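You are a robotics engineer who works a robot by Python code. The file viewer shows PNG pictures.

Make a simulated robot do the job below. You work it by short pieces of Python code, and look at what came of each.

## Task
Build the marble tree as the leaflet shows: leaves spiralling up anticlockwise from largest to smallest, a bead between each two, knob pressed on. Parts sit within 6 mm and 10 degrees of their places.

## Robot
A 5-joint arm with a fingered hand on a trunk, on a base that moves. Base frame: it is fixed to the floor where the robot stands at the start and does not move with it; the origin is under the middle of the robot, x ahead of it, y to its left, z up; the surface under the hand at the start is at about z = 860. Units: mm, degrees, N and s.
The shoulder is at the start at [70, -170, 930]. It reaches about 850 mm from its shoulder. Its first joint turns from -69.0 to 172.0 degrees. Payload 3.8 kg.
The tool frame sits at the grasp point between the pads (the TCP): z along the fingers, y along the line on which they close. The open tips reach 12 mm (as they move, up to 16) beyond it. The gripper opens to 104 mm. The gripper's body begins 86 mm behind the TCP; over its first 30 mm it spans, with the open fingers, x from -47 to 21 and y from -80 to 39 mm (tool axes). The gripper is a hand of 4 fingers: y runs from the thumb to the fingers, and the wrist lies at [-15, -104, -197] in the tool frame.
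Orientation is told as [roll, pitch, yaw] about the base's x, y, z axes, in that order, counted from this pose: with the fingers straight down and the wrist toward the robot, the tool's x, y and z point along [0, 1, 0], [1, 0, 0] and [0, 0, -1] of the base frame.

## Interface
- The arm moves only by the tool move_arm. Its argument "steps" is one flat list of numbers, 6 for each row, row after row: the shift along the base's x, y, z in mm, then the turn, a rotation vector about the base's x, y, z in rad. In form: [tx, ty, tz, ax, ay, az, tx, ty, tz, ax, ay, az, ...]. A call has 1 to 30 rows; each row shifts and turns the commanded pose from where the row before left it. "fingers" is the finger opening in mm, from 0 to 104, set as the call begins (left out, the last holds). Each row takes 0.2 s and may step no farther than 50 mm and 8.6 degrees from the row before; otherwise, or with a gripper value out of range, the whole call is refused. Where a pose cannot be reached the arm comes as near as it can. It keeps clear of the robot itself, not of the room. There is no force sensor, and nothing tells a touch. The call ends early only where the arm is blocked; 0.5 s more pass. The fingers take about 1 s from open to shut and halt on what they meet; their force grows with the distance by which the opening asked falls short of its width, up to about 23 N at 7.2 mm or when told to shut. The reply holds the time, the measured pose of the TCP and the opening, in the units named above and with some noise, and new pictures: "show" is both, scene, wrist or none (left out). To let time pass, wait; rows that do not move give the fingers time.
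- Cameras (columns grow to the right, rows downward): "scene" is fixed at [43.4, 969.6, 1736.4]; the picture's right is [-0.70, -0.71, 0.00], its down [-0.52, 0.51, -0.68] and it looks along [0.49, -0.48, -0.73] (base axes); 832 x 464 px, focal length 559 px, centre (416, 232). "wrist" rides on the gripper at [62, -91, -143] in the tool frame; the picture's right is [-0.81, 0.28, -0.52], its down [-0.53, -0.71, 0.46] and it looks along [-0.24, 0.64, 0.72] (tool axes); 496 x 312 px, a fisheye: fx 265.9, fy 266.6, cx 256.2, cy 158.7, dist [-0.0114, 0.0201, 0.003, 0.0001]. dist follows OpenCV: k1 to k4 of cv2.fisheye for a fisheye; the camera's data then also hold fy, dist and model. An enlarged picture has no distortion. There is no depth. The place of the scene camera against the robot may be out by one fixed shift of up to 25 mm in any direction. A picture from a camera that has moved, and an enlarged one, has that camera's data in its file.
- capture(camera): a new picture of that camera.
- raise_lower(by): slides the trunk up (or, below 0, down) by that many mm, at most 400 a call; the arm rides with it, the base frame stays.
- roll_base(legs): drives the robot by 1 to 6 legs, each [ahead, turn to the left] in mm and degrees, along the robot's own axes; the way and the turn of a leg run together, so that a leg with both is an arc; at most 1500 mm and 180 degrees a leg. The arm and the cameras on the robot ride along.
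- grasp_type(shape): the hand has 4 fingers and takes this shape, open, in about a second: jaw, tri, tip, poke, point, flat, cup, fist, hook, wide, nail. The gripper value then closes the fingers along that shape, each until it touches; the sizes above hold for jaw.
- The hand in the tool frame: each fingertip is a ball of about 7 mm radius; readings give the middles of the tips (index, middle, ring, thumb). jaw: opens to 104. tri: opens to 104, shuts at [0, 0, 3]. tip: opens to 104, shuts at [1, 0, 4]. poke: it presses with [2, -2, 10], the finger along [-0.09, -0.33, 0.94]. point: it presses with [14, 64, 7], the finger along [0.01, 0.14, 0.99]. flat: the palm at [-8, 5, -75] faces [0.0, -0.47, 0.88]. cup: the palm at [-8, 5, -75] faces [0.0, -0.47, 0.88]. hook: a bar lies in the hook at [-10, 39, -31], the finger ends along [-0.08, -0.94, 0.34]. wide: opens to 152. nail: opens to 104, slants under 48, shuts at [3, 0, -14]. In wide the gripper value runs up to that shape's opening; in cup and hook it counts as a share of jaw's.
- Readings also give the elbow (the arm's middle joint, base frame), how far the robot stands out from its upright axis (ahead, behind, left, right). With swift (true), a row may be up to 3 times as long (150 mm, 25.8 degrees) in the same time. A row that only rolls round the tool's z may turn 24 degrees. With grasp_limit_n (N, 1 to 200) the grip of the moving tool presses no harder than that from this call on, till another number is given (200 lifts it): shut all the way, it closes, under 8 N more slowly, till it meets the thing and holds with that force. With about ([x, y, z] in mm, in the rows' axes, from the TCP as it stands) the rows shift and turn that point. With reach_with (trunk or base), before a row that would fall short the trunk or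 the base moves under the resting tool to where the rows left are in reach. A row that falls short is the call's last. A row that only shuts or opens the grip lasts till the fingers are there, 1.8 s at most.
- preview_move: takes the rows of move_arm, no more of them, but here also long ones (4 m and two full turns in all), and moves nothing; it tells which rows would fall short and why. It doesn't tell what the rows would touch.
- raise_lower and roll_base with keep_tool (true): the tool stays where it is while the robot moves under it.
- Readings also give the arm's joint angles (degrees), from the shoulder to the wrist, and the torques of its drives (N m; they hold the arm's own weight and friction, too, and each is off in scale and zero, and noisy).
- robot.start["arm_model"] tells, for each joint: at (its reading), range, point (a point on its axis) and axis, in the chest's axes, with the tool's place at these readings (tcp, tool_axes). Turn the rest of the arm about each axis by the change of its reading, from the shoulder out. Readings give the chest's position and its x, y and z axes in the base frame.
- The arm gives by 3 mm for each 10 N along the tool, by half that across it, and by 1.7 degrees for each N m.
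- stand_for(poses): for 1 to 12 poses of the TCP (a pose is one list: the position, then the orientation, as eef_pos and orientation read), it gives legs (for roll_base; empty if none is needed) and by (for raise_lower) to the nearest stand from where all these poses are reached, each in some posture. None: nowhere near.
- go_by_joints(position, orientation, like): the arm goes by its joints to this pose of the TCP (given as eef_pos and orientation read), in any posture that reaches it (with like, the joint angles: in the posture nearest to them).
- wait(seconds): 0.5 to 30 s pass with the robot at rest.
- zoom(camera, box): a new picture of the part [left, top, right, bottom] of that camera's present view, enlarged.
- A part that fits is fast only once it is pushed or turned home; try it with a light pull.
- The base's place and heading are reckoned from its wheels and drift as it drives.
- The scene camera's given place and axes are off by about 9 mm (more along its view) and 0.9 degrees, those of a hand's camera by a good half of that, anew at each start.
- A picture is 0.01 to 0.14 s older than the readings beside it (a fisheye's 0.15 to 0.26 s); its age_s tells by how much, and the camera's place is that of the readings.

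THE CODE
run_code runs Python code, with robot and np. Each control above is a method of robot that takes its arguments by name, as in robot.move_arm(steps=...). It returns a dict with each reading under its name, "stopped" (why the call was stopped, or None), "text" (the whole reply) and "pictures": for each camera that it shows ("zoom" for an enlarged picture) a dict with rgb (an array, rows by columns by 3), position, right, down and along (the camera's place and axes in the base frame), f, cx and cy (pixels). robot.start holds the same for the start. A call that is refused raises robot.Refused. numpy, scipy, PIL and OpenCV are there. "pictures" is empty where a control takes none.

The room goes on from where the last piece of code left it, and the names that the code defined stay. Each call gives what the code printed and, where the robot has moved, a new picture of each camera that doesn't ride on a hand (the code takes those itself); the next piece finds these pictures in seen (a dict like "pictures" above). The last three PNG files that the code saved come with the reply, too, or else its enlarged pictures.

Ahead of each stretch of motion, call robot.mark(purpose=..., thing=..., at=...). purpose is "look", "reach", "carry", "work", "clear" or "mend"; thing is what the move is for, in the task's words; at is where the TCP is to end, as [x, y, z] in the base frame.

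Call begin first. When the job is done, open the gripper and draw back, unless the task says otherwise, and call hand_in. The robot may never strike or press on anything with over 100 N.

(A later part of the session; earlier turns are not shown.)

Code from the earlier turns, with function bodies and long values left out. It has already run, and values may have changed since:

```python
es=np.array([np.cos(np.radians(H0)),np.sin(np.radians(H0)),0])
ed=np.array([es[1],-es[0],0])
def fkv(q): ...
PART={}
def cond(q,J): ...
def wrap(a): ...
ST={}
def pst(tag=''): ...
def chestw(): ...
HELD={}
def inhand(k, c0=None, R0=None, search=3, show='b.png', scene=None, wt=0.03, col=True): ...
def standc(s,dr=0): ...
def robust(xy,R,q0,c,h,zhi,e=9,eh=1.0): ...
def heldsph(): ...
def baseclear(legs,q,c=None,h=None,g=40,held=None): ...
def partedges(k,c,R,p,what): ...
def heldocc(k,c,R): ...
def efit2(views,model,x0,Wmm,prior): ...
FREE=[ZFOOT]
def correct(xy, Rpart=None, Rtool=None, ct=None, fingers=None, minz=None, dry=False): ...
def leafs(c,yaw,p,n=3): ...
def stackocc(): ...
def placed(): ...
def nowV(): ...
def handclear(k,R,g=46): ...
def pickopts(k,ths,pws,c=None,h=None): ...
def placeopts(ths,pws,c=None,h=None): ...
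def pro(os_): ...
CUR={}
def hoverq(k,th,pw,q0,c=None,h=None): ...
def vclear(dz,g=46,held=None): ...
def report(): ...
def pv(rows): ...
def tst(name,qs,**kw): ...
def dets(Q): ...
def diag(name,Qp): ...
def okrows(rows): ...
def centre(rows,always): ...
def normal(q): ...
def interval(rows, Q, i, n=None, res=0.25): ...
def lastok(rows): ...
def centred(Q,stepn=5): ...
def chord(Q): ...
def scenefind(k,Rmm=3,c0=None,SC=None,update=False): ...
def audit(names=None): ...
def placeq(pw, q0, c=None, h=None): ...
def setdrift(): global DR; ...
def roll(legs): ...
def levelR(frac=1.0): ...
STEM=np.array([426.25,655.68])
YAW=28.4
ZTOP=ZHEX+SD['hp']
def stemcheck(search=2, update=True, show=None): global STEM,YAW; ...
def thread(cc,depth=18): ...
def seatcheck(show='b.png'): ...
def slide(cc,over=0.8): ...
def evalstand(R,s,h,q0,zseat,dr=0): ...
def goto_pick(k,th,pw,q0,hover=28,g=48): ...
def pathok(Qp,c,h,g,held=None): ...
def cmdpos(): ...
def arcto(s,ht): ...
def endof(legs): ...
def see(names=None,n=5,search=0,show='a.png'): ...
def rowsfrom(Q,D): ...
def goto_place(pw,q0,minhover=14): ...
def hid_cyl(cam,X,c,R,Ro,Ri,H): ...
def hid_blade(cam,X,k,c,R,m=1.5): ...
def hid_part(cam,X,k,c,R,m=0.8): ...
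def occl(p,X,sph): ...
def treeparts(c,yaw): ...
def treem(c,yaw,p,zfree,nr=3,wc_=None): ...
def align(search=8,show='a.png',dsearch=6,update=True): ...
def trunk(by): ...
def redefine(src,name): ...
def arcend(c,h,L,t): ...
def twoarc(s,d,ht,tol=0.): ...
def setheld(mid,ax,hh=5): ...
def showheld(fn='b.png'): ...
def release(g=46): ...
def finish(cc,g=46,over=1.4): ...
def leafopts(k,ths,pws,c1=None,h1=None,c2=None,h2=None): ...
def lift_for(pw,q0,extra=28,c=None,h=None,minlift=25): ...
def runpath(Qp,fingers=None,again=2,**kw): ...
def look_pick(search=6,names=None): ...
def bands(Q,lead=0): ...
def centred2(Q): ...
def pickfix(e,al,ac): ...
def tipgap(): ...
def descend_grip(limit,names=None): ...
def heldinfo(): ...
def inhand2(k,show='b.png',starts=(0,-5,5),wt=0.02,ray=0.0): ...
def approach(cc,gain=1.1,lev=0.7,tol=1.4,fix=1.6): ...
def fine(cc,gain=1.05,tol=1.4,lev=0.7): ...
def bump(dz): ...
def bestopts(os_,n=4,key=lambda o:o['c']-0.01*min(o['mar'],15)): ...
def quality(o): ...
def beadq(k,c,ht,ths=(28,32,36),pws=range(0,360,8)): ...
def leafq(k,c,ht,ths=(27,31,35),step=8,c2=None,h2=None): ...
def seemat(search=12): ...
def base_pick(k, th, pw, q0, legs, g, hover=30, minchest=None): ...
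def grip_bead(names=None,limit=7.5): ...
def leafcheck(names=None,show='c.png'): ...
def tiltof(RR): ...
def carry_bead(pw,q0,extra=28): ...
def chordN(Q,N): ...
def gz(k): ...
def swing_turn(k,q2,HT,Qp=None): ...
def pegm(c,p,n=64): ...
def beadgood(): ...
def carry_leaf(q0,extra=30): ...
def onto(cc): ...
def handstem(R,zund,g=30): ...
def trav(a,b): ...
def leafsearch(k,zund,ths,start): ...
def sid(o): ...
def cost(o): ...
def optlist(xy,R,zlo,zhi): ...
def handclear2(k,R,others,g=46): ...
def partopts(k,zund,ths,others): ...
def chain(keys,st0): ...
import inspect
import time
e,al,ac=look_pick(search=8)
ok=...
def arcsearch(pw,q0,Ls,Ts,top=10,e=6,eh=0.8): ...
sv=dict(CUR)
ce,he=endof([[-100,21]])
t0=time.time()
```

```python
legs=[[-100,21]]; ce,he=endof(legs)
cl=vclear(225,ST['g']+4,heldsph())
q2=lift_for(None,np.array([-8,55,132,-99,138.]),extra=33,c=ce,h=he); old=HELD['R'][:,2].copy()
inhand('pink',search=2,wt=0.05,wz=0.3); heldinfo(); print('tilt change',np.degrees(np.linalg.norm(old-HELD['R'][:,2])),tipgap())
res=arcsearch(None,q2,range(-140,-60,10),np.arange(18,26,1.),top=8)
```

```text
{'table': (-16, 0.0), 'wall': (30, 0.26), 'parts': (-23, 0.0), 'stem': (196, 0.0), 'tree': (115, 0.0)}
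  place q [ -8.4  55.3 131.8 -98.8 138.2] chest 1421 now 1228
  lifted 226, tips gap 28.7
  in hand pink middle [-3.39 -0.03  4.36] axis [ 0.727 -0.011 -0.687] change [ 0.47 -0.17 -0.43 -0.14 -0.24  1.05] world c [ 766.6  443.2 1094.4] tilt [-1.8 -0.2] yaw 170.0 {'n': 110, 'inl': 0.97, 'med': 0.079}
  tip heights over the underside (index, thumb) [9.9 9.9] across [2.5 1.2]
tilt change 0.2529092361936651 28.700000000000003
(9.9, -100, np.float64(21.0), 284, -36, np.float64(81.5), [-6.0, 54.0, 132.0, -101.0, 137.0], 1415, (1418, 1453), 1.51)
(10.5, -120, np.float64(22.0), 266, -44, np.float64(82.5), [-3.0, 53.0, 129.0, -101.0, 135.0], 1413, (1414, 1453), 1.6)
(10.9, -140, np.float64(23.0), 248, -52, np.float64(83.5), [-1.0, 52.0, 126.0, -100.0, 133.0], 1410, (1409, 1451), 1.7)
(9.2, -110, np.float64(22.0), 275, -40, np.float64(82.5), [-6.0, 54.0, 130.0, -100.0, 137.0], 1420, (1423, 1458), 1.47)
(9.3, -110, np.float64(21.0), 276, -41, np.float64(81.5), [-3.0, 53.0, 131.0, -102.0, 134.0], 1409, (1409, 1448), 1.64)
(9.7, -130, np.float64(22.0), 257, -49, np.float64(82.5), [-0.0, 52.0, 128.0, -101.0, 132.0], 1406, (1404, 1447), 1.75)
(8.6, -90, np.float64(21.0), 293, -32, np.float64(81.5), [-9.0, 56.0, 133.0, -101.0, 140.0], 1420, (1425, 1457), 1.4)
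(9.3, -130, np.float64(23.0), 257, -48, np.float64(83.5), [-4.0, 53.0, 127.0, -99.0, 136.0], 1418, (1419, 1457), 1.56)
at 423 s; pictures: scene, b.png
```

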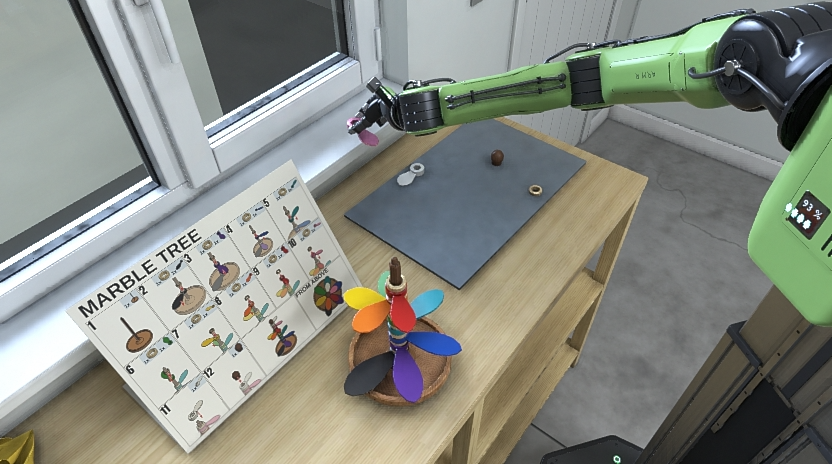

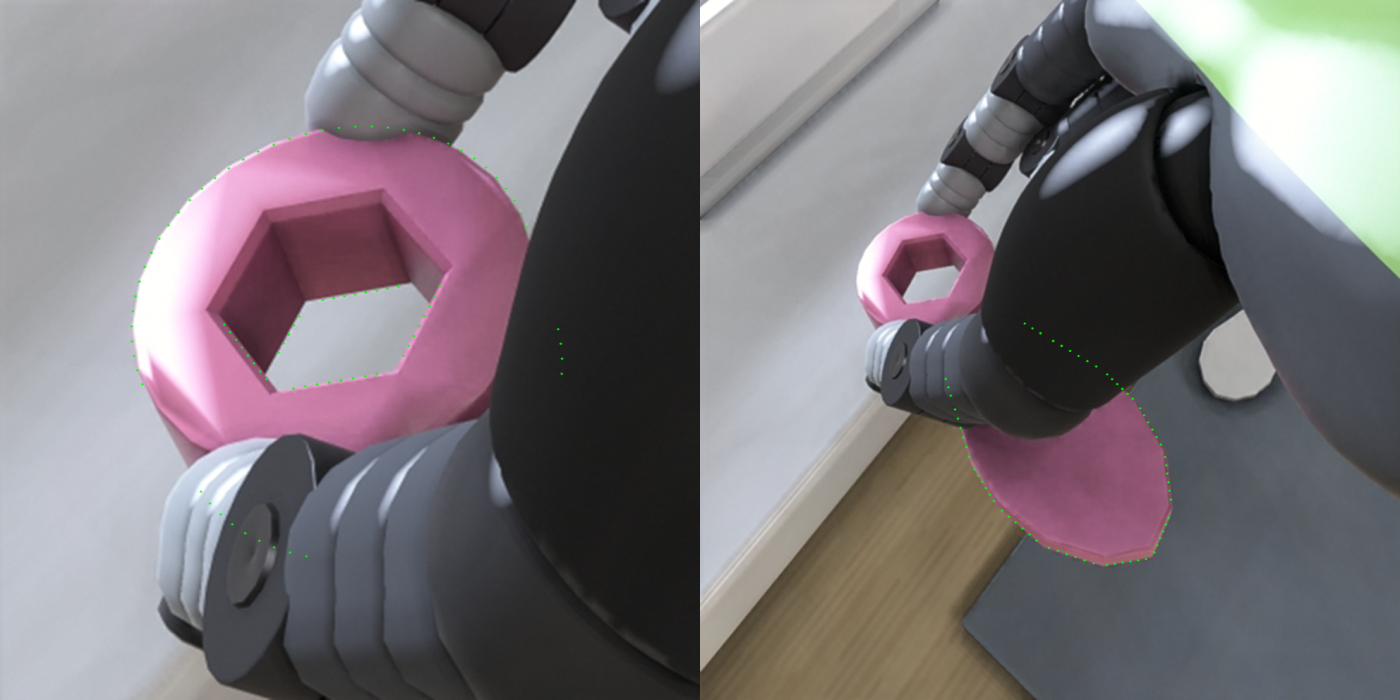

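```python
src='''
def swing_roll(q2,legs,pw=None,search=16):
    k=HELD['k']; c,h=chestw(); ce,he=endof(legs); q2,zc,Rt=placeq(pw,q2,ce,he); print('  place q',q2.round(1),'hover %.0f'%(c[2]-zc))
    g=ST['g']+4; Qp=planpath(ST['q'],q2,g=g,held=heldsph()); cl=baseclear(legs,q2,g=g,held=heldsph()); prc(cl)
    if c[2]-zc<26 or cl['stem'].min()<14 or cl['wall'].min()<20 or cl['base'].min()<45 or not pathok(Qp,c,h,g,heldsph()): print('  NOT CLEAR'); return None
    if not runpath(Qp): return None
    pst(); r=roll(legs); pst()
    if r['stopped']: return None
    return align(search=search)[0]
'''
redefine(src,'swing_roll')
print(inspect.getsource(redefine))
cc=swing_roll(q2,[[-100,21]]); heldinfo()
```

```text
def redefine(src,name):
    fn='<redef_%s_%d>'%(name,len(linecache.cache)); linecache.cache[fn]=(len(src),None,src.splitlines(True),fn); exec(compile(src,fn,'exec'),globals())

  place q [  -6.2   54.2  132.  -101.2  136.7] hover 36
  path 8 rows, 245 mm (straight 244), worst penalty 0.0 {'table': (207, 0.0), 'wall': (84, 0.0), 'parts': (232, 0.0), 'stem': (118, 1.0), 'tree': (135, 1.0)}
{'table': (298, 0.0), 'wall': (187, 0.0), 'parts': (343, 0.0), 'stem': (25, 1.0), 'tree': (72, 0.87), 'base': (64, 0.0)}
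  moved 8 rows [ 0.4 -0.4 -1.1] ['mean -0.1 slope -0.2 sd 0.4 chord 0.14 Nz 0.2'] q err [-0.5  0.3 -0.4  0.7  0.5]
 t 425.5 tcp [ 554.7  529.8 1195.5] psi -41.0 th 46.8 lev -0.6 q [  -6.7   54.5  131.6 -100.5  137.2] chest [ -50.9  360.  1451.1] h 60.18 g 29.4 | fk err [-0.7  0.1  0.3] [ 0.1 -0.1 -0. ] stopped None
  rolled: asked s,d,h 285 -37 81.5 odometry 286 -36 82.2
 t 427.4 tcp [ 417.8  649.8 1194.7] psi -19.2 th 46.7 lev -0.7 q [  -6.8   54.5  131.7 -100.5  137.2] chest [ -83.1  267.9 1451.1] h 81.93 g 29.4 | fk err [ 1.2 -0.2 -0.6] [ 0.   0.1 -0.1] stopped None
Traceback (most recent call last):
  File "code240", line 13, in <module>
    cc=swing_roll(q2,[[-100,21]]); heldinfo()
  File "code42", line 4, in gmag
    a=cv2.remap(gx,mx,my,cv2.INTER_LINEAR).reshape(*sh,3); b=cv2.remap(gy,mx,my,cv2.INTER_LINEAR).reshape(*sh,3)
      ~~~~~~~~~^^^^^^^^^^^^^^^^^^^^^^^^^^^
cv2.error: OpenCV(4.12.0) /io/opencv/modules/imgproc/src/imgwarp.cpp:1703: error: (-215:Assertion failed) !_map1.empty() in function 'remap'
at 427 s; pictures: scene, 7973_zoom.png, 7974_zoom.png, 7975_zoom.png
```

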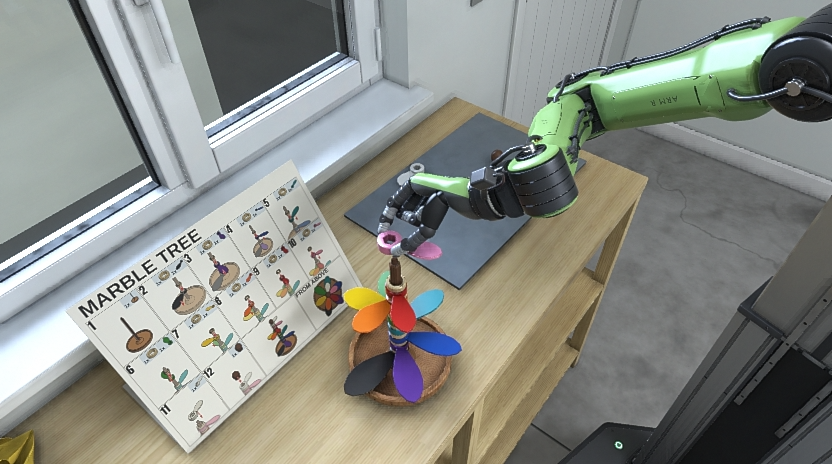

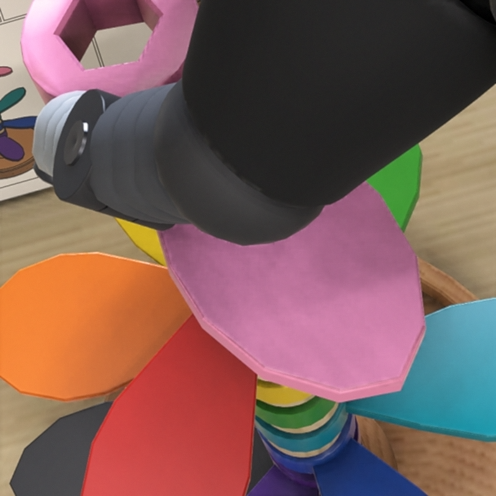

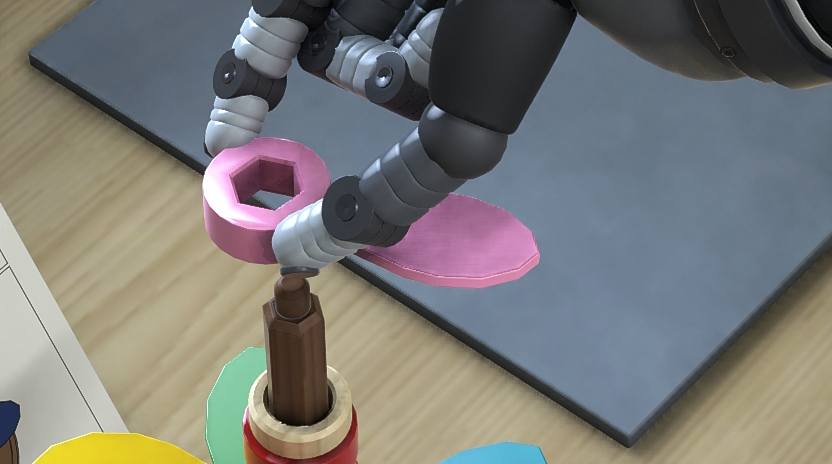

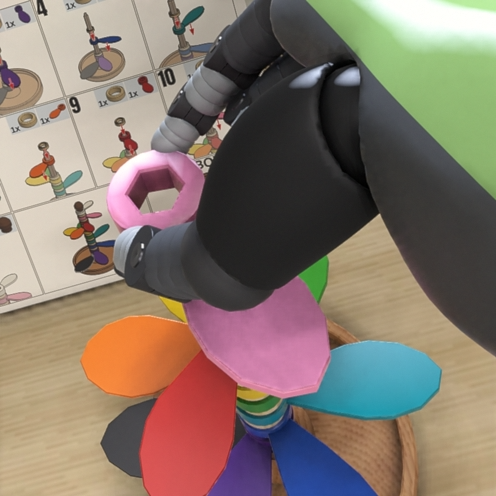

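```python
NR=[3]; WZ=[0]
s_=inspect.getsource(align)
s_=s_.replace("treem(sc_,YAW,q,zfree)","treem(sc_,YAW,q,zfree,NR[0])").replace("sc_-[0,0,min(zfree/2+12,65)+below],105)","sc_-[0,0,WZ[0] or min(zfree/2+12,65)+below],105)")
redefine(s_,'align')
s_=inspect.getsource(treem).replace("TP[-6:]","TP[-max(6,nr+1):]"); redefine(s_,'treem')
NR[0]=13; WZ[0]=125
cc,RR=align(search=16,dsearch=8,update=False); print(cc)
```

```text
align: search [ 0.1 -0.  -0.2] (344/344) hand shift [-0.1 -0.1  0.9] [ 0.14 -0.31 -0.19] in-hand change [0.5 0.3 0.5] [ 0.3 -1.   0.4] ['shub:81/83', 'whub:55/63', 'wstem:63/100', 'sblade:51/51', 'wblade:40/42']
  part - stem xy [-2.53  8.88] underside over peg top 35.2 tilt [-1.1 -0.5] yaw off 1.1 sd [0.52 0.45 0.75 0.33 0.35]
[ 423.26387492  664.67499961 1183.82817231]
at 427 s; pictures: a.png
```

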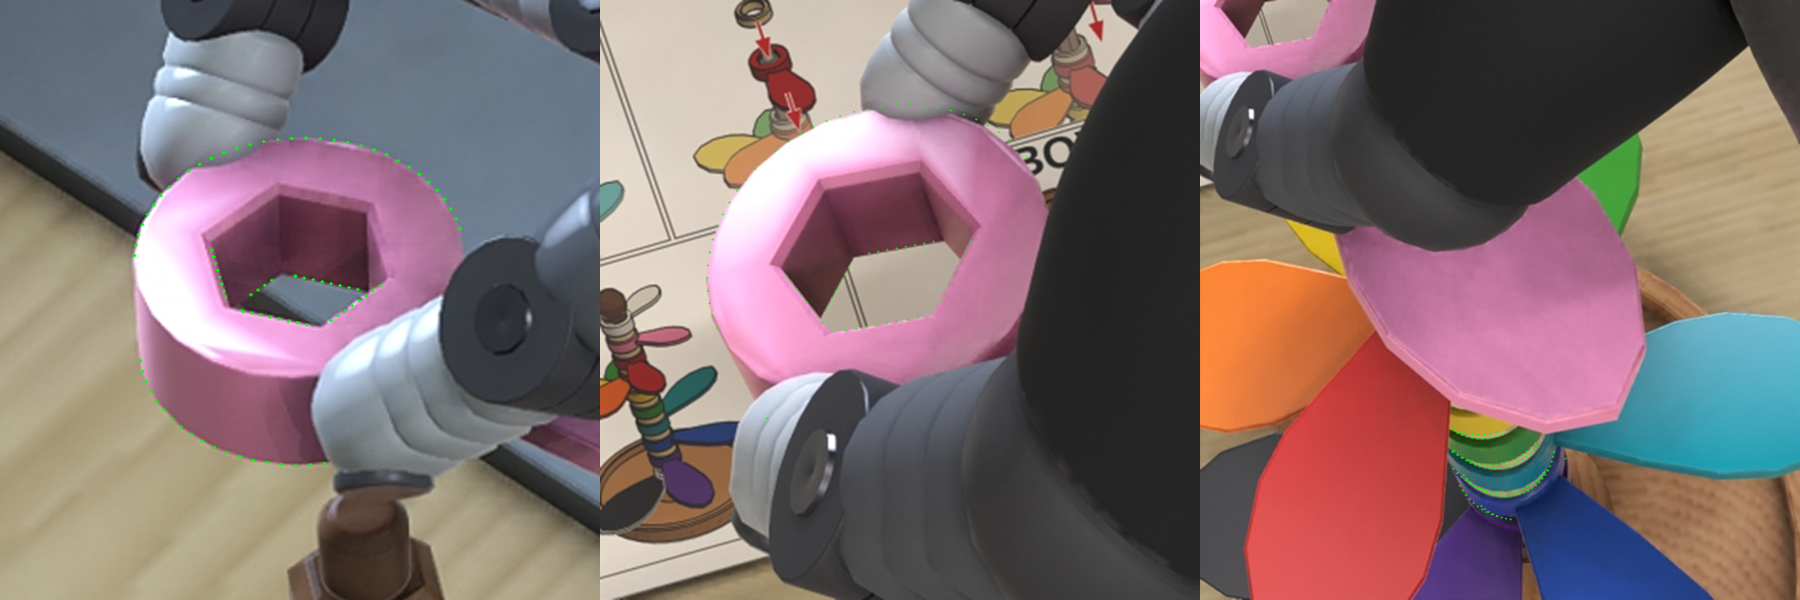

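```python
cc,RR=align(search=4,dsearch=0,show=None)
ok,cc=approach(cc,gain=1.0,fix=3.3,tol=1.4); print(ok); pst()
```

```text
align:  hand shift [-0.1 -0.1  0.9] [ 0.15 -0.31 -0.19] in-hand change [0.5 0.3 0.5] [ 0.3 -1.   0.4] ['shub:82/84', 'whub:57/65', 'wstem:61/98', 'sblade:51/51', 'wblade:41/43']
  part - stem xy [-2.53  8.88] underside over peg top 35.2 tilt [-1.1 -0.5] yaw off 1.1 sd [0.52 0.46 0.76 0.33 0.35]
  correct by [ 2.68 -8.8 ] [-0.3  0.8 -0.8] dz -15.8 q [-10.   55.3 131.  -98.8 140.3] margin 13.0
  moved 2 rows [0. 0. 0.] [] q err [ 0.6 -0.4  0.1 -0.4 -0.5]
  align: peg at -4.0 (0 of 0) search [-2.8  0.3  0.2] (349/347) hand shift [-1.8  0.1  1.5] [-0.1  -0.31 -0.09] in-hand change [ 0.6 -0.2  0.1] [ 0.8  1.  -0.9] ['shub:79/84', 'whub:65/68', 'wstem:70/97', 'sblade:51/51', 'wblade:39/41', 'wpeg:0/0']
  part - stem xy [-0.93  2.19] underside over peg top 3.9 tilt [ 0.7 -0.9] yaw off -0.6 sd [0.34 0.3  0.51 0.33 0.34]
False
 t 429.2 tcp [ 418.4  643.5 1162.9] psi -20.0 th 46.2 lev -1.5 q [ -9.4  54.8 131.  -99.  139.8] chest [ -81.   267.7 1435.3] h 81.94 g 29.5 | fk err [-1.7  0.9 -1.1] [ 0.1 -0.  -0.1] stopped None
at 429 s; pictures: scene, a.png
```

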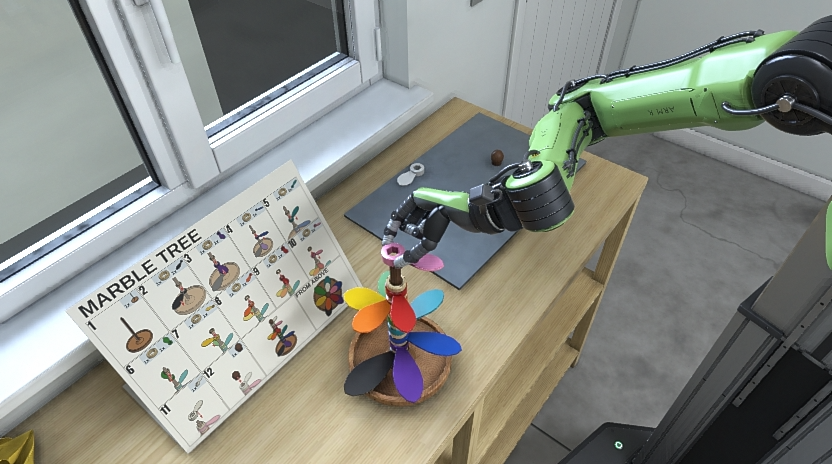

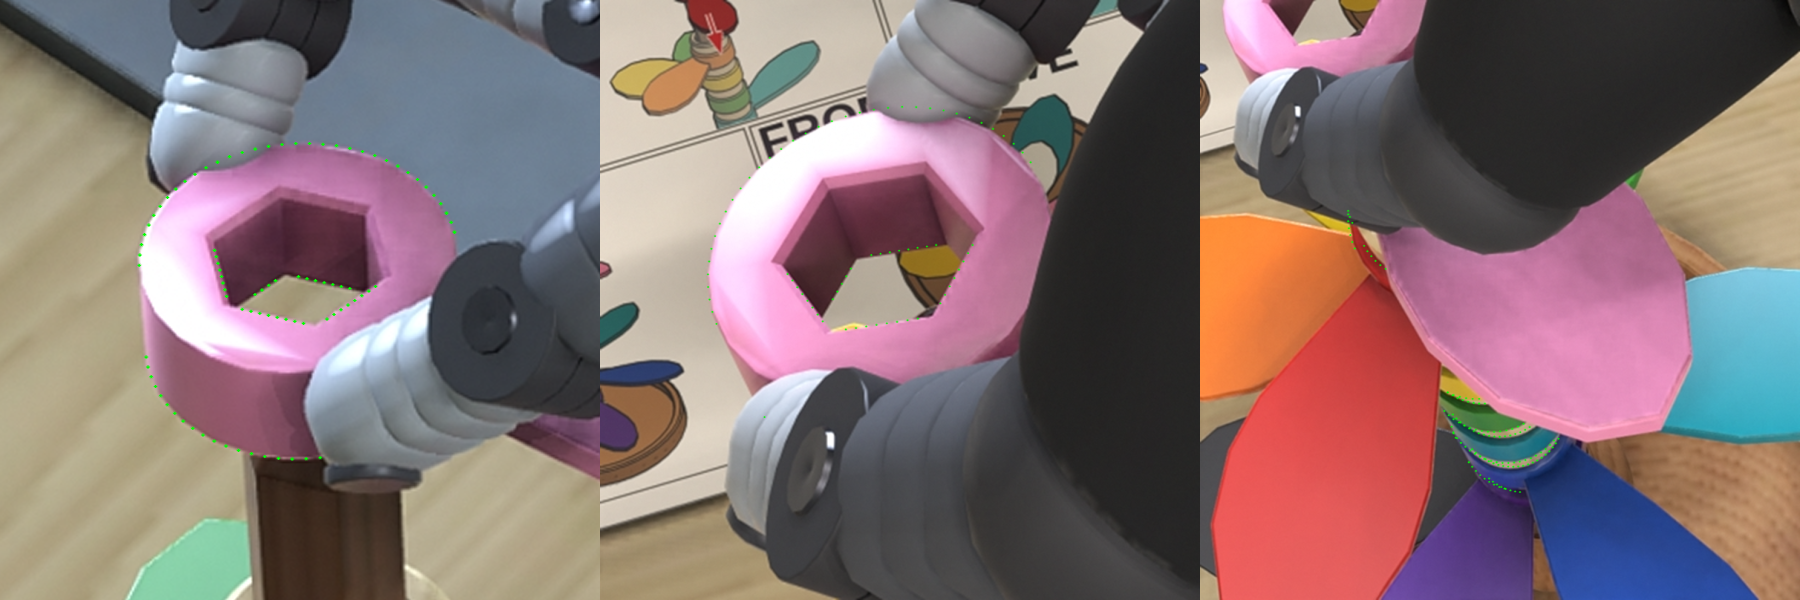

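```python
trunk(-8); cc,RR=align(search=2,dsearch=4); pst()
```

```text
align: peg at -2.2 (50 of 105) search [-2.2 -0.3  0.4] (516/445) hand shift [-0.7  0.3  1.7] [-0.36 -0.61 -0.24] in-hand change [ 0.  -0.2  0. ] [ 0.1  0.2 -0.2] ['shub:72/73', 'whub:61/61', 'wstem:56/87', 'sblade:51/51', 'wblade:39/39', 'wpeg:12/14']
  part - stem xy [-1.7   2.53] underside over peg top -2.5 tilt [ 0.9 -0.9] yaw off -0.7 sd [0.17 0.12 0.22 0.34 0.36]
 t 429.9 tcp [ 419.6  643.2 1155.4] psi -20.0 th 46.1 lev -1.5 q [ -9.7  55.  130.9 -98.7 140.1] chest [ -81.9  269.6 1427.8] h 81.94 g 29.5 | fk err [-0.1 -0.9  0.1] [-0.1  0.  -0.1] stopped None
at 430 s; pictures: scene, a.png
```

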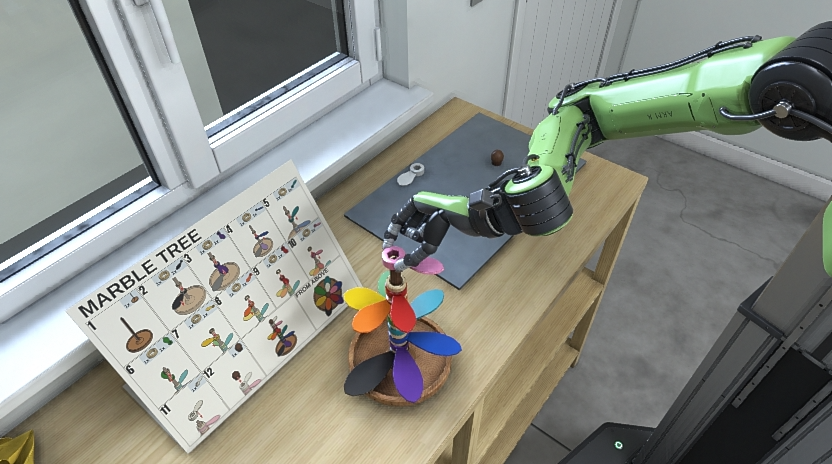

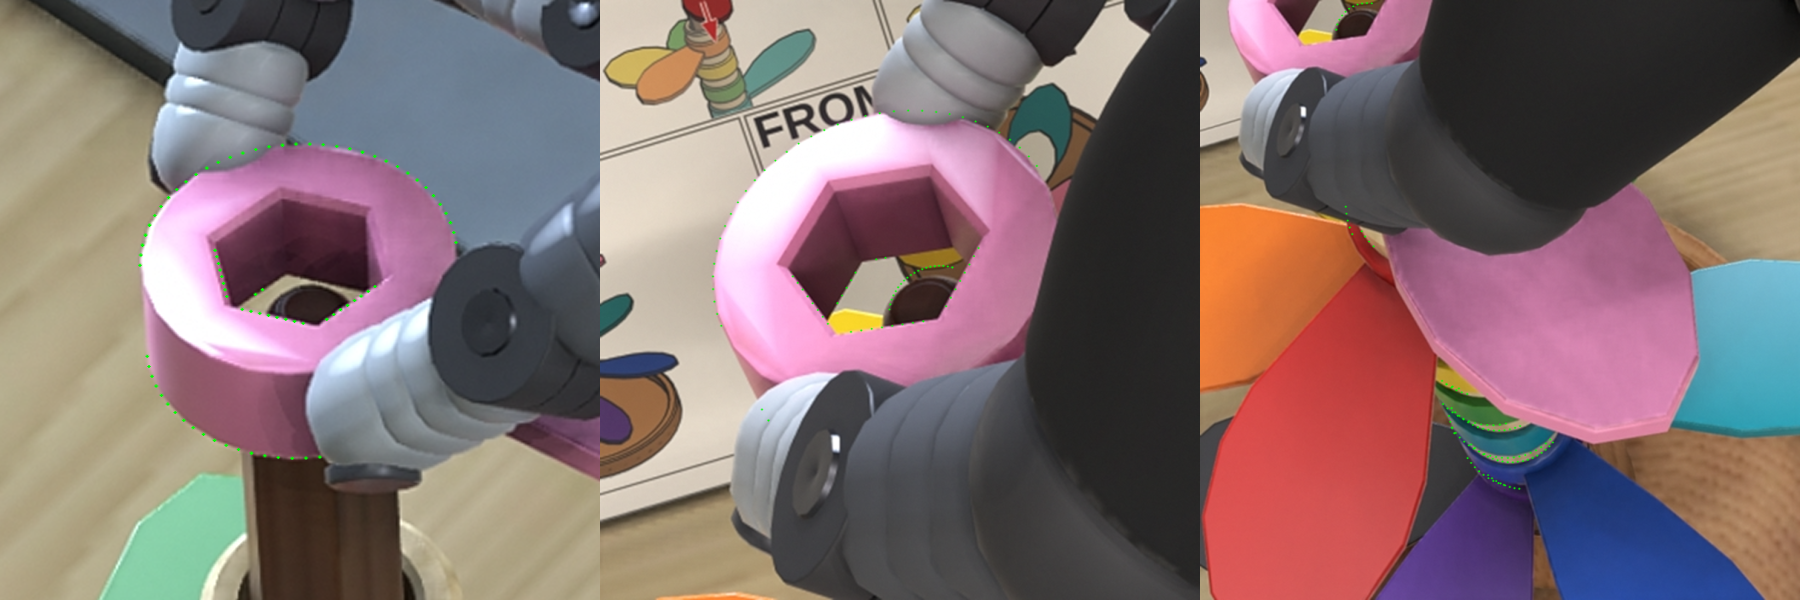

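```python
setdrift(); ok,cc=fine(cc,gain=1.0,tol=1.3); print(ok); pst()
```

```text
drift [ 6.8  11.22  0.23] base s,d,h 288 -36 82.2 residual [-0.3  0.   2.9]
  correct by [ 1.7  -2.53] [ 0.  0. -0.] dz -4.4 q [-11.   55.7 130.6 -97.7 141.3] margin 13.4
  moved 1 rows [0. 0. 0.] [] q err [ 0.3 -0.3 -0.  -0.2 -0.3]
  align: peg at 1.5 (81 of 145) search [ 1.5  0.2 -0.3] (686/463) hand shift [ 0.5 -0.  -1. ] [-0.12 -0.33 -0.15] in-hand change [-0.   0.1  0. ] [-0.2 -0.   0.1] ['shub:69/72', 'whub:59/60', 'wstem:69/100', 'sblade:50/50', 'wblade:41/42', 'wpeg:23/26']
  part - stem xy [ 0.48 -0.08] underside over peg top -7.7 tilt [ 0.9 -0.8] yaw off -0.7 sd [0.14 0.09 0.17 0.34 0.36]
True
 t 430.6 tcp [ 422.2  641.9 1150.8] psi -20.0 th 46.1 lev -1.5 q [-10.7  55.4 130.6 -97.9 141. ] chest [ -82.   269.5 1427.9] h 81.94 g 29.1 | fk err [ 1.2  0.  -0.3] [ 0.  -0.  -0.1] stopped None
at 431 s; pictures: scene, a.png
```

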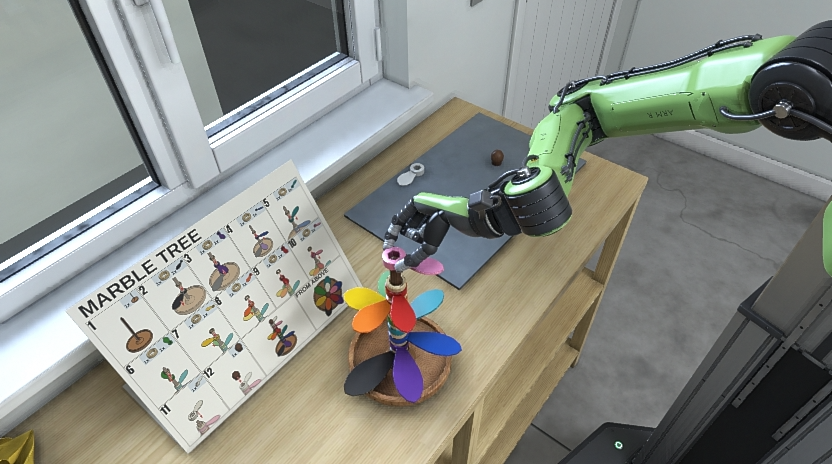

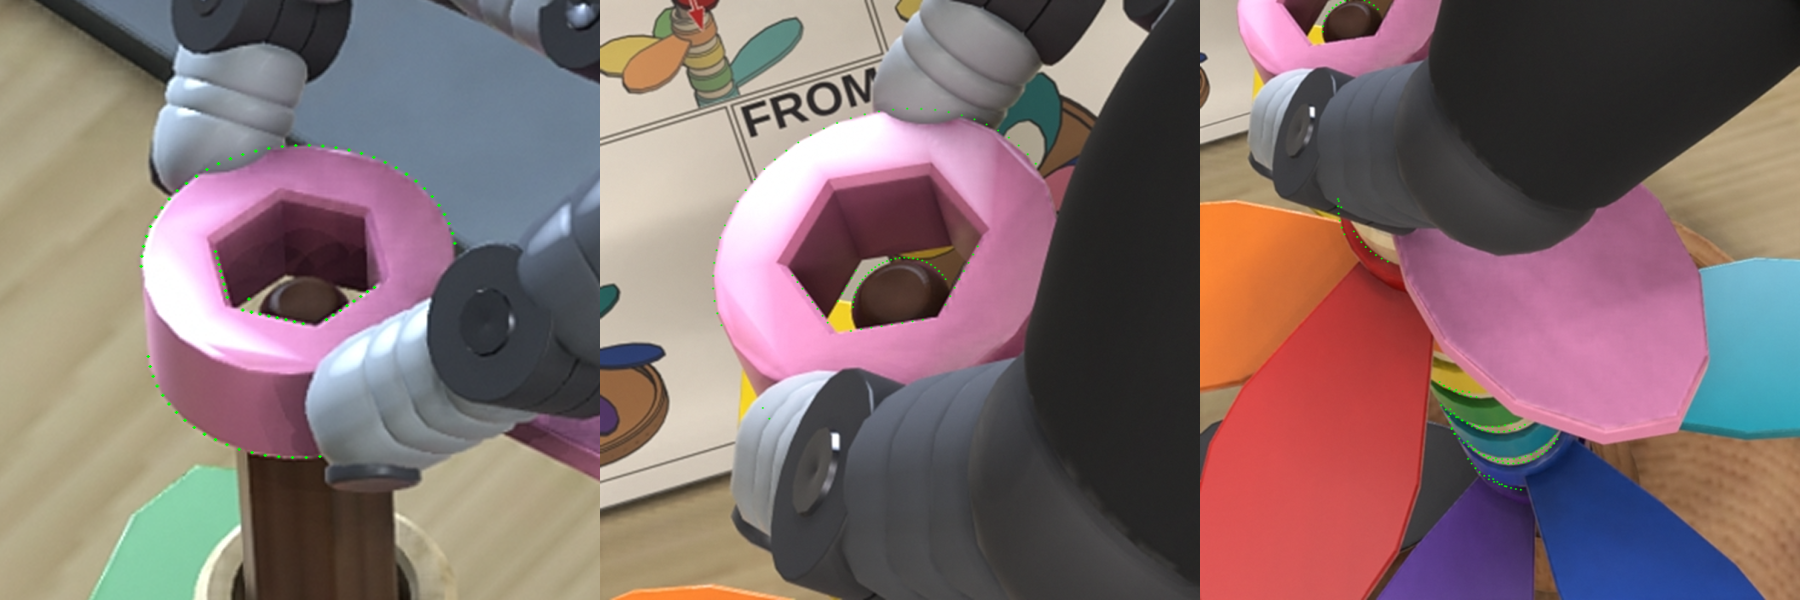

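```python
ok,cc=thread(cc); print(ok)
if ok: print(finish(cc,46)); pst()
```

```text
align: peg at -0.7 (70 of 160) search [-0.4 -0.1 -0.1] (510/303) hand shift [-0.4  0.4  0.6] [-0.03 -0.31 -0.36] in-hand change [-0.6  0.1  0.2] [-0.7 -1.   0.5] ['shub:40/43', 'whub:22/22', 'wstem:72/93', 'sblade:50/51', 'wblade:43/45', 'wpeg:32/32']
  part - stem xy [0.03 0.12] underside over peg top -29.2 tilt [-0.1 -0. ] yaw off -0.2 sd [0.14 0.09 0.18 0.39 0.43]
  threaded slip 0.7 tilt 0.1 [4.51 7.33 2.1  0.28 0.15]
True
{'table': (229, 1.0), 'wall': (235, 1.0), 'parts': (309, 1.0), 'stem': (7, 0.0), 'tree': (2, 1.0)}
  slid [ 421.1  641.1 1107.4] [4.51 6.1  2.45 0.22 0.03] 29.2
  gap over seat 0.33 [-0.09 -0.17] ['s:54/54']
  gap over seat 0.08 [-0.07 -0.13] ['s:59/62']
  stem moved by [ 0.11 -0.23 -0.35] ['s:125/141']
  stack top 1111.7
True
 t 434.0 tcp [ 420.7  641.4 1106.8] psi -19.8 th 46.2 lev -1.5 q [-10.7  55.4 130.6 -97.9 141. ] chest [ -82.8  269.  1384.4] h 81.94 g 46.3 | fk err [ 0.5  0.  -0.8] [ 0.1 -0.1  0.1] stopped None
at 434 s; pictures: scene, a.png, b.png
```

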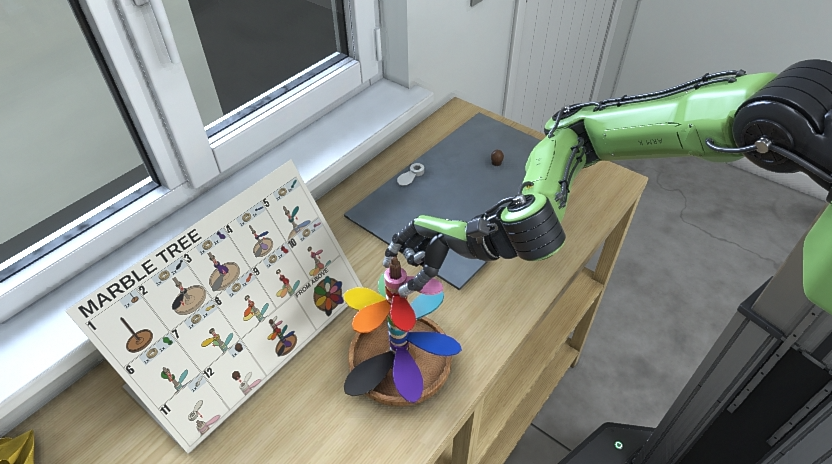

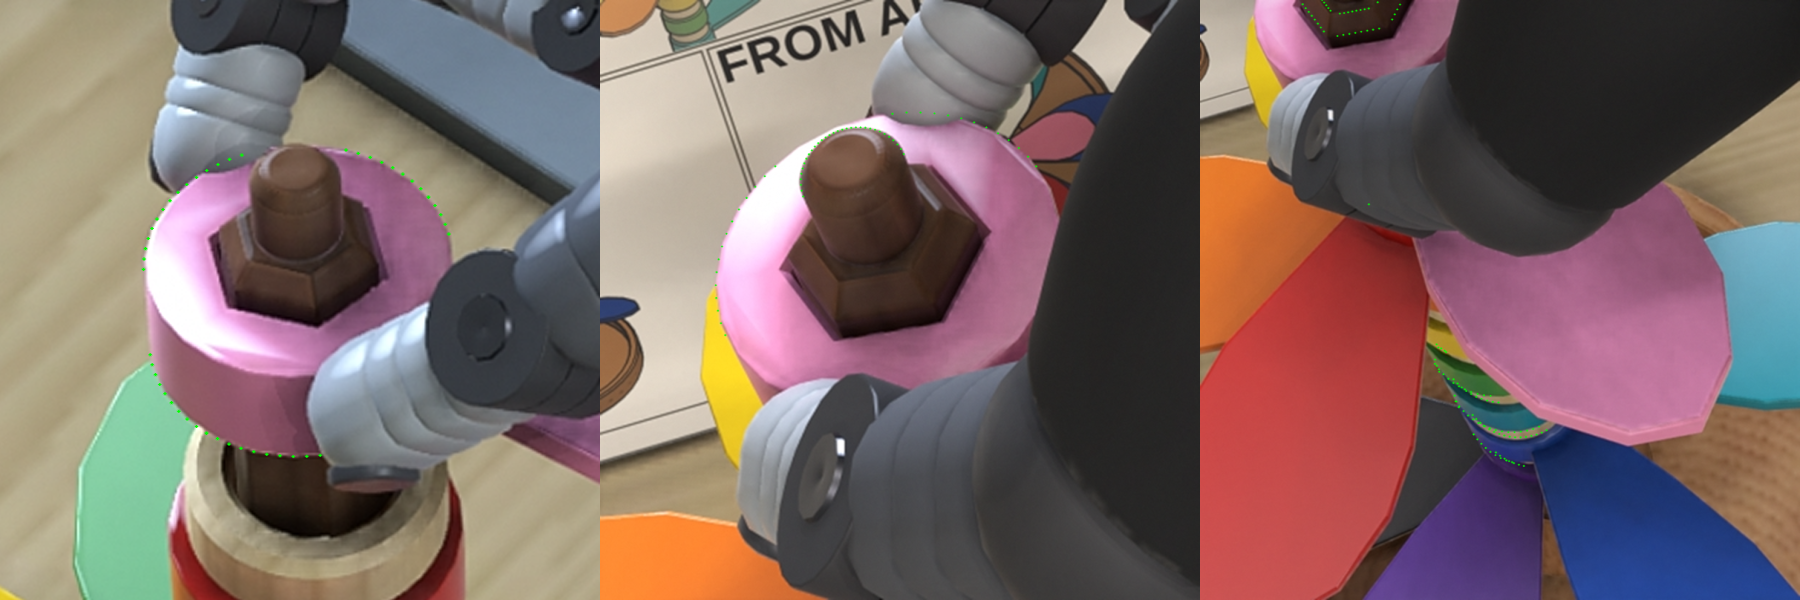

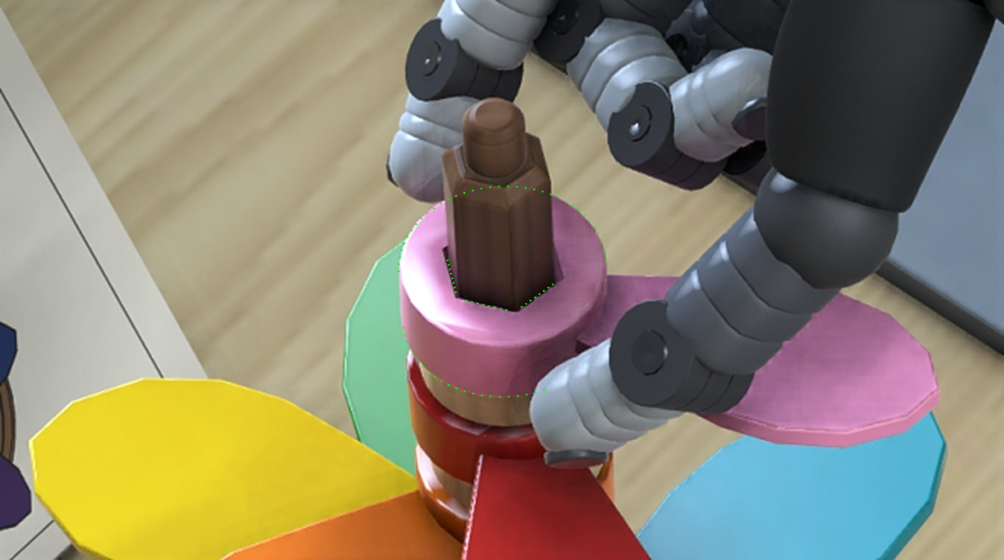

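```python
NR[0]=3; WZ[0]=0
sv=dict(CUR); t0=time.time(); out=[]
def whiteq(ce,he,ths=(-12,0,8,16,24,32)):
    k='white'; turn=YAW+600-PART[k]['beta']; L=[]
    for a in pickopts(k,ths,[(PART[k]['beta']+s_*al)%360 for s_ in (1,-1) for al in range(52,130,6)],ce,he):
        if a['z']<1150: continue
        for b in placeopts([a['th']],[(a['pw']+turn)%360],ce,he):
            if b['z']>1150: L.append((max(quality(a),quality(b)),a,b))
    L.sort(key=lambda x:x[0]); return L
for L in (0,40,80,120,160):
    for T in (-20,-14,-8,0,8):
        ce,he=endof([[L,T]]) if (L or T) else chestw()
        if ce@ed>14: continue
        W_=whiteq(ce,he)
        K=[o for o in pickopts('knob',[0,8],range(0,130,12),ce,he) if o['z']>1150]; K.sort(key=quality)
        KP=[o for o in placeopts([0,8],range(100,220,12),ce,he) if o['z']>1150]; KP.sort(key=quality)
        print(L,T,'s%d d%d h%.0f'%(ce@es,ce@ed,he),'white',[(round(v,2),a['th'],round(a['pw']),a['q'].round().tolist(),round(a['z']),b['q'].round().tolist(),round(b['z'])) for v,a,b in W_[:1]],'knob',[round(quality(o),2) for o in K[:1]+KP[:1]])
print(time.time()-t0)
```

```text
0 -20 s287 d-37 h62 white [] knob [0.74]
0 -14 s287 d-37 h68 white [] knob [0.84]
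0 -8 s287 d-37 h74 white [] knob [0.93, 0.97]
0 0 s287 d-37 h82 white [] knob [1.02, 0.95]
0 8 s287 d-37 h90 white [] knob [1.11]
40 -20 s323 d-20 h62 white [] knob [0.79]
40 -14 s324 d-21 h68 white [] knob [0.87, 1.08]
40 -8 s325 d-23 h74 white [] knob [0.98, 1.0]
40 0 s326 d-26 h82 white [(1.72, 24, 345, [-52.0, 68.0, 29.0, 17.0, 160.0], 1306, [-59.0, 127.0, 61.0, 86.0, 73.0], 1412)] knob [1.1]
40 8 s327 d-29 h90 white [] knob [1.12]
80 -20 s359 d-2 h62 white [] knob [0.82, 1.37]
80 -14 s361 d-6 h68 white [] knob [0.94, 0.95]
80 -8 s363 d-10 h74 white [(1.65, 16, 351, [-61.0, 78.0, 40.0, 14.0, 158.0], 1294, [-58.0, 133.0, 74.0, 73.0, 62.0], 1441)] knob [1.03]
80 0 s364 d-15 h82 white [(1.47, 32, 333, [-38.0, 60.0, 17.0, 18.0, 159.0], 1337, [-60.0, 120.0, 64.0, 83.0, 82.0], 1440)] knob [1.33]
80 8 s366 d-20 h90 white [] knob [1.65]
120 -14 s398 d9 h68 white [(1.62, 16, 351, [-59.0, 80.0, 45.0, 12.0, 154.0], 1298, [-55.0, 138.0, 82.0, 69.0, 62.0], 1431)] knob [1.0, 1.07]
120 -8 s400 d3 h74 white [(1.36, 32, 333, [-38.0, 62.0, 27.0, 13.0, 154.0], 1348, [-57.0, 127.0, 73.0, 79.0, 83.0], 1425)] knob [1.08]
120 0 s403 d-4 h82 white [] knob [1.31]
120 8 s405 d-12 h90 white [] knob []
160 0 s441 d6 h82 white [] knob [1.41]
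160 8 s444 d-4 h90 white [] knob []
9.794579267501831
at 434 s; pictures: none, as the robot has not moved
```

```python
t0=time.time(); WO=[]
for s_ in range(200,441,20):
    for d_ in (-36,-12,8):
        for hh in np.arange(64,99,3.):
            ce=standc(s_,d_); ce=np.r_[ce[:2],1400]
            W_=whiteq(ce,hh,ths=(-20,-12,-4,8,16,24,32))
            for v,a,b in W_[:2]: WO.append((v,s_,d_,hh,a,b))
    if time.time()-t0>200: print('cut at',s_); break
WO.sort(key=lambda x:x[0])
for v,s_,d_,hh,a,b in WO[:30]: print(round(v,2),s_,d_,hh,'th',a['th'],'psi',round(a['pw']),'al',round(wrap(PART['white']['beta']-a['pw'])),a['q'].round().tolist(),round(a['z']),round(a['c'],2),'|',b['q'].round().tolist(),round(b['z']),round(b['c'],2))
print(time.time()-t0)
```

```text
1.24 340 8 82.0 th 32 psi 333 al 124 [-29.0, 55.0, 15.0, 15.0, 149.0] 1392 1.12 | [-56.0, 122.0, 69.0, 80.0, 87.0] 1421 1.11
1.25 340 8 79.0 th 24 psi 339 al 118 [-51.0, 66.0, 41.0, 3.0, 160.0] 1355 1.23 | [-55.0, 127.0, 74.0, 74.0, 78.0] 1432 1.14
1.26 360 8 79.0 th 32 psi 333 al 124 [-31.0, 57.0, 20.0, 13.0, 150.0] 1383 1.2 | [-55.0, 124.0, 72.0, 80.0, 86.0] 1419 1.15
1.28 360 8 76.0 th 24 psi 339 al 118 [-52.0, 68.0, 42.0, 4.0, 160.0] 1344 1.17 | [-55.0, 129.0, 76.0, 73.0, 77.0] 1428 1.21
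1.3 380 8 76.0 th 32 psi 333 al 124 [-34.0, 59.0, 25.0, 12.0, 151.0] 1370 1.24 | [-55.0, 127.0, 73.0, 79.0, 85.0] 1415 1.22
1.31 320 8 82.0 th 24 psi 339 al 118 [-50.0, 64.0, 40.0, 3.0, 160.0] 1366 1.3 | [-56.0, 125.0, 72.0, 74.0, 79.0] 1435 1.08
1.31 380 8 73.0 th 24 psi 339 al 118 [-53.0, 71.0, 44.0, 5.0, 161.0] 1331 1.12 | [-54.0, 131.0, 78.0, 73.0, 76.0] 1422 1.29
1.33 360 8 79.0 th 24 psi 339 al 118 [-50.0, 65.0, 36.0, 8.0, 158.0] 1352 1.2 | [-59.0, 125.0, 75.0, 71.0, 74.0] 1467 0.91
1.34 380 8 76.0 th 24 psi 339 al 118 [-51.0, 67.0, 38.0, 8.0, 159.0] 1340 1.16 | [-59.0, 127.0, 77.0, 70.0, 73.0] 1464 0.94
1.35 400 8 73.0 th 24 psi 339 al 118 [-52.0, 70.0, 39.0, 9.0, 159.0] 1326 1.12 | [-59.0, 129.0, 78.0, 70.0, 72.0] 1461 0.97
1.36 400 8 73.0 th 32 psi 333 al 124 [-37.0, 62.0, 30.0, 11.0, 153.0] 1354 1.25 | [-55.0, 129.0, 75.0, 79.0, 84.0] 1410 1.31
1.36 320 -12 85.0 th 32 psi 333 al 124 [-35.0, 57.0, 18.0, 13.0, 157.0] 1368 1.29 | [-55.0, 121.0, 61.0, 87.0, 88.0] 1398 1.28
1.36 380 8 79.0 th 32 psi 333 al 124 [-32.0, 57.0, 17.0, 18.0, 151.0] 1369 1.19 | [-59.0, 123.0, 72.0, 77.0, 82.0] 1453 0.94
1.37 300 -12 88.0 th 32 psi 333 al 124 [-33.0, 56.0, 14.0, 14.0, 157.0] 1375 1.25 | [-55.0, 119.0, 59.0, 89.0, 89.0] 1397 1.28
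1.38 340 -12 82.0 th 32 psi 333 al 124 [-37.0, 59.0, 22.0, 12.0, 157.0] 1359 1.31 | [-55.0, 123.0, 64.0, 86.0, 87.0] 1397 1.3
1.38 420 8 70.0 th 24 psi 339 al 118 [-53.0, 73.0, 40.0, 10.0, 160.0] 1311 1.09 | [-59.0, 131.0, 80.0, 70.0, 72.0] 1457 1.02
1.38 400 8 76.0 th 32 psi 333 al 124 [-35.0, 60.0, 21.0, 16.0, 152.0] 1357 1.24 | [-59.0, 125.0, 74.0, 77.0, 81.0] 1451 0.96
1.4 400 8 70.0 th 24 psi 339 al 118 [-54.0, 74.0, 44.0, 6.0, 161.0] 1317 1.08 | [-53.0, 133.0, 80.0, 73.0, 76.0] 1415 1.4
1.4 340 -12 85.0 th 32 psi 333 al 124 [-35.0, 57.0, 14.0, 18.0, 157.0] 1355 1.27 | [-59.0, 119.0, 63.0, 84.0, 84.0] 1434 1.01
1.41 420 8 73.0 th 32 psi 333 al 124 [-37.0, 62.0, 25.0, 16.0, 153.0] 1342 1.26 | [-59.0, 127.0, 75.0, 76.0, 80.0] 1448 0.99
1.41 440 8 67.0 th 24 psi 339 al 118 [-54.0, 76.0, 40.0, 12.0, 160.0] 1295 1.07 | [-58.0, 133.0, 81.0, 70.0, 71.0] 1452 1.07
1.41 300 8 85.0 th 24 psi 339 al 118 [-50.0, 61.0, 38.0, 2.0, 160.0] 1375 1.38 | [-56.0, 123.0, 69.0, 75.0, 80.0] 1437 1.06
1.42 360 -12 82.0 th 32 psi 333 al 124 [-37.0, 59.0, 18.0, 17.0, 157.0] 1347 1.3 | [-59.0, 121.0, 65.0, 83.0, 83.0] 1435 1.02
1.43 420 8 70.0 th 32 psi 333 al 124 [-40.0, 65.0, 33.0, 11.0, 155.0] 1337 1.22 | [-54.0, 131.0, 77.0, 79.0, 83.0] 1404 1.42
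1.43 300 8 85.0 th 24 psi 345 al 112 [-43.0, 59.0, 29.0, 12.0, 150.0] 1378 1.2 | [-58.0, 126.0, 67.0, 79.0, 75.0] 1433 1.1
1.43 360 -12 79.0 th 32 psi 333 al 124 [-39.0, 61.0, 26.0, 12.0, 158.0] 1348 1.31 | [-55.0, 125.0, 66.0, 86.0, 86.0] 1395 1.37
1.44 280 8 88.0 th 24 psi 345 al 112 [-42.0, 57.0, 26.0, 12.0, 151.0] 1386 1.23 | [-58.0, 124.0, 65.0, 80.0, 76.0] 1432 1.1
1.44 440 8 70.0 th 32 psi 333 al 124 [-40.0, 65.0, 29.0, 15.0, 155.0] 1325 1.26 | [-59.0, 129.0, 77.0, 76.0, 79.0] 1445 1.02
1.44 380 -12 79.0 th 32 psi 333 al 124 [-39.0, 62.0, 21.0, 16.0, 158.0] 1336 1.32 | [-59.0, 123.0, 67.0, 82.0, 82.0] 1434 1.04
1.44 320 8 82.0 th 24 psi 345 al 112 [-45.0, 62.0, 32.0, 12.0, 151.0] 1367 1.17 | [-58.0, 128.0, 70.0, 78.0, 75.0] 1433 1.14
193.25767827033997
at 434 s; pictures: none, as the robot has not moved
```

```python
k='white'; turnw=wrap(YAW+600-PART[k]['beta']); c,h=chestw()
P=[o for o in pickopts(k,(-20,-12,-4,4,12,20,28,36),[(PART[k]['beta']+s_*al)%360 for s_ in (1,-1) for al in range(52,130,6)],c,h) if o['z']>1150]
P.sort(key=quality)
for o in P[:14]: print(o['th'],round(o['pw']),o['q'].round().tolist(),round(o['z']),round(o['c'],2),round(o['mar']))
print('b2')
P=[o for o in pickopts('b2',(12,16,20,24,28),range(0,130,6),c,h) if o['z']>1150]; P.sort(key=quality)
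for o in P[:10]: print(o['th'],round(o['pw']),o['q'].round().tolist(),round(o['z']),round(o['c'],2),round(o['mar']))
P=[o for o in placeopts((12,16,20,24,28),range(0,220,6),c,h) if o['z']>1150]; P.sort(key=quality)
for o in P[:14]: print(o['th'],round(o['pw']),o['q'].round().tolist(),round(o['z']),round(o['c'],2),round(o['mar']))
```

```text
28 345 [-48.0, 69.0, 31.0, 15.0, 161.0] 1306 1.24 11
36 339 [-33.0, 62.0, 21.0, 17.0, 155.0] 1332 1.29 17
36 345 [-33.0, 63.0, 16.0, 26.0, 152.0] 1310 1.32 14
20 357 [-55.0, 73.0, 29.0, 24.0, 155.0] 1277 1.27 11
28 351 [-45.0, 69.0, 25.0, 24.0, 154.0] 1292 1.35 18
36 333 [-35.0, 62.0, 27.0, 7.0, 160.0] 1345 1.39 12
-20 45 [-58.0, 77.0, 37.0, 16.0, 97.0] 1294 1.17 8
28 357 [-44.0, 70.0, 19.0, 34.0, 150.0] 1268 1.53 17
-12 45 [-57.0, 78.0, 28.0, 32.0, 102.0] 1264 1.33 9
20 351 [-59.0, 75.0, 35.0, 16.0, 162.0] 1287 1.19 7
-12 39 [-60.0, 79.0, 32.0, 25.0, 109.0] 1273 1.22 6
-4 33 [-60.0, 79.0, 26.0, 34.0, 119.0] 1249 1.48 6
b2
12 60 [-48.0, 48.0, 15.0, 70.0, 72.0] 1405 0.8 13
12 66 [-51.0, 50.0, 17.0, 72.0, 70.0] 1389 0.81 15
12 72 [-54.0, 52.0, 19.0, 75.0, 67.0] 1372 0.84 12
28 30 [149.0, 136.0, 13.0, -83.0, -82.0] 1396 0.79 11
16 66 [-52.0, 51.0, 15.0, 78.0, 74.0] 1362 0.91 13
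16 60 [-49.0, 49.0, 13.0, 76.0, 76.0] 1380 0.87 11
28 24 [153.0, 138.0, 19.0, -81.0, -81.0] 1414 0.76 9
24 24 [153.0, 139.0, 16.0, -75.0, -84.0] 1438 0.74 8
28 18 [158.0, 139.0, 25.0, -80.0, -79.0] 1428 0.76 8
16 72 [-55.0, 53.0, 17.0, 81.0, 71.0] 1345 0.97 11
16 120 [-49.0, 114.0, 76.0, 50.0, 94.0] 1460 0.98 17
20 114 [-48.0, 113.0, 76.0, 51.0, 101.0] 1454 1.01 18
12 132 [-50.0, 118.0, 74.0, 55.0, 84.0] 1453 1.01 16
24 108 [-46.0, 111.0, 76.0, 51.0, 107.0] 1449 1.03 20
28 102 [-45.0, 109.0, 76.0, 50.0, 112.0] 1446 1.04 21
16 126 [-49.0, 117.0, 74.0, 57.0, 91.0] 1443 1.06 17
12 138 [-51.0, 120.0, 72.0, 61.0, 81.0] 1438 1.09 15
20 120 [-48.0, 115.0, 73.0, 57.0, 98.0] 1434 1.11 18
24 114 [-46.0, 114.0, 73.0, 58.0, 105.0] 1427 1.14 20
16 132 [-49.0, 119.0, 71.0, 63.0, 88.0] 1426 1.16 17
28 108 [-45.0, 112.0, 73.0, 57.0, 111.0] 1422 1.16 21
12 144 [-51.0, 122.0, 69.0, 67.0, 78.0] 1424 1.18 15
20 126 [-48.0, 118.0, 70.0, 64.0, 96.0] 1414 1.24 18
16 138 [-49.0, 121.0, 68.0, 69.0, 85.0] 1408 1.29 17
at 434 s; pictures: none, as the robot has not moved
```

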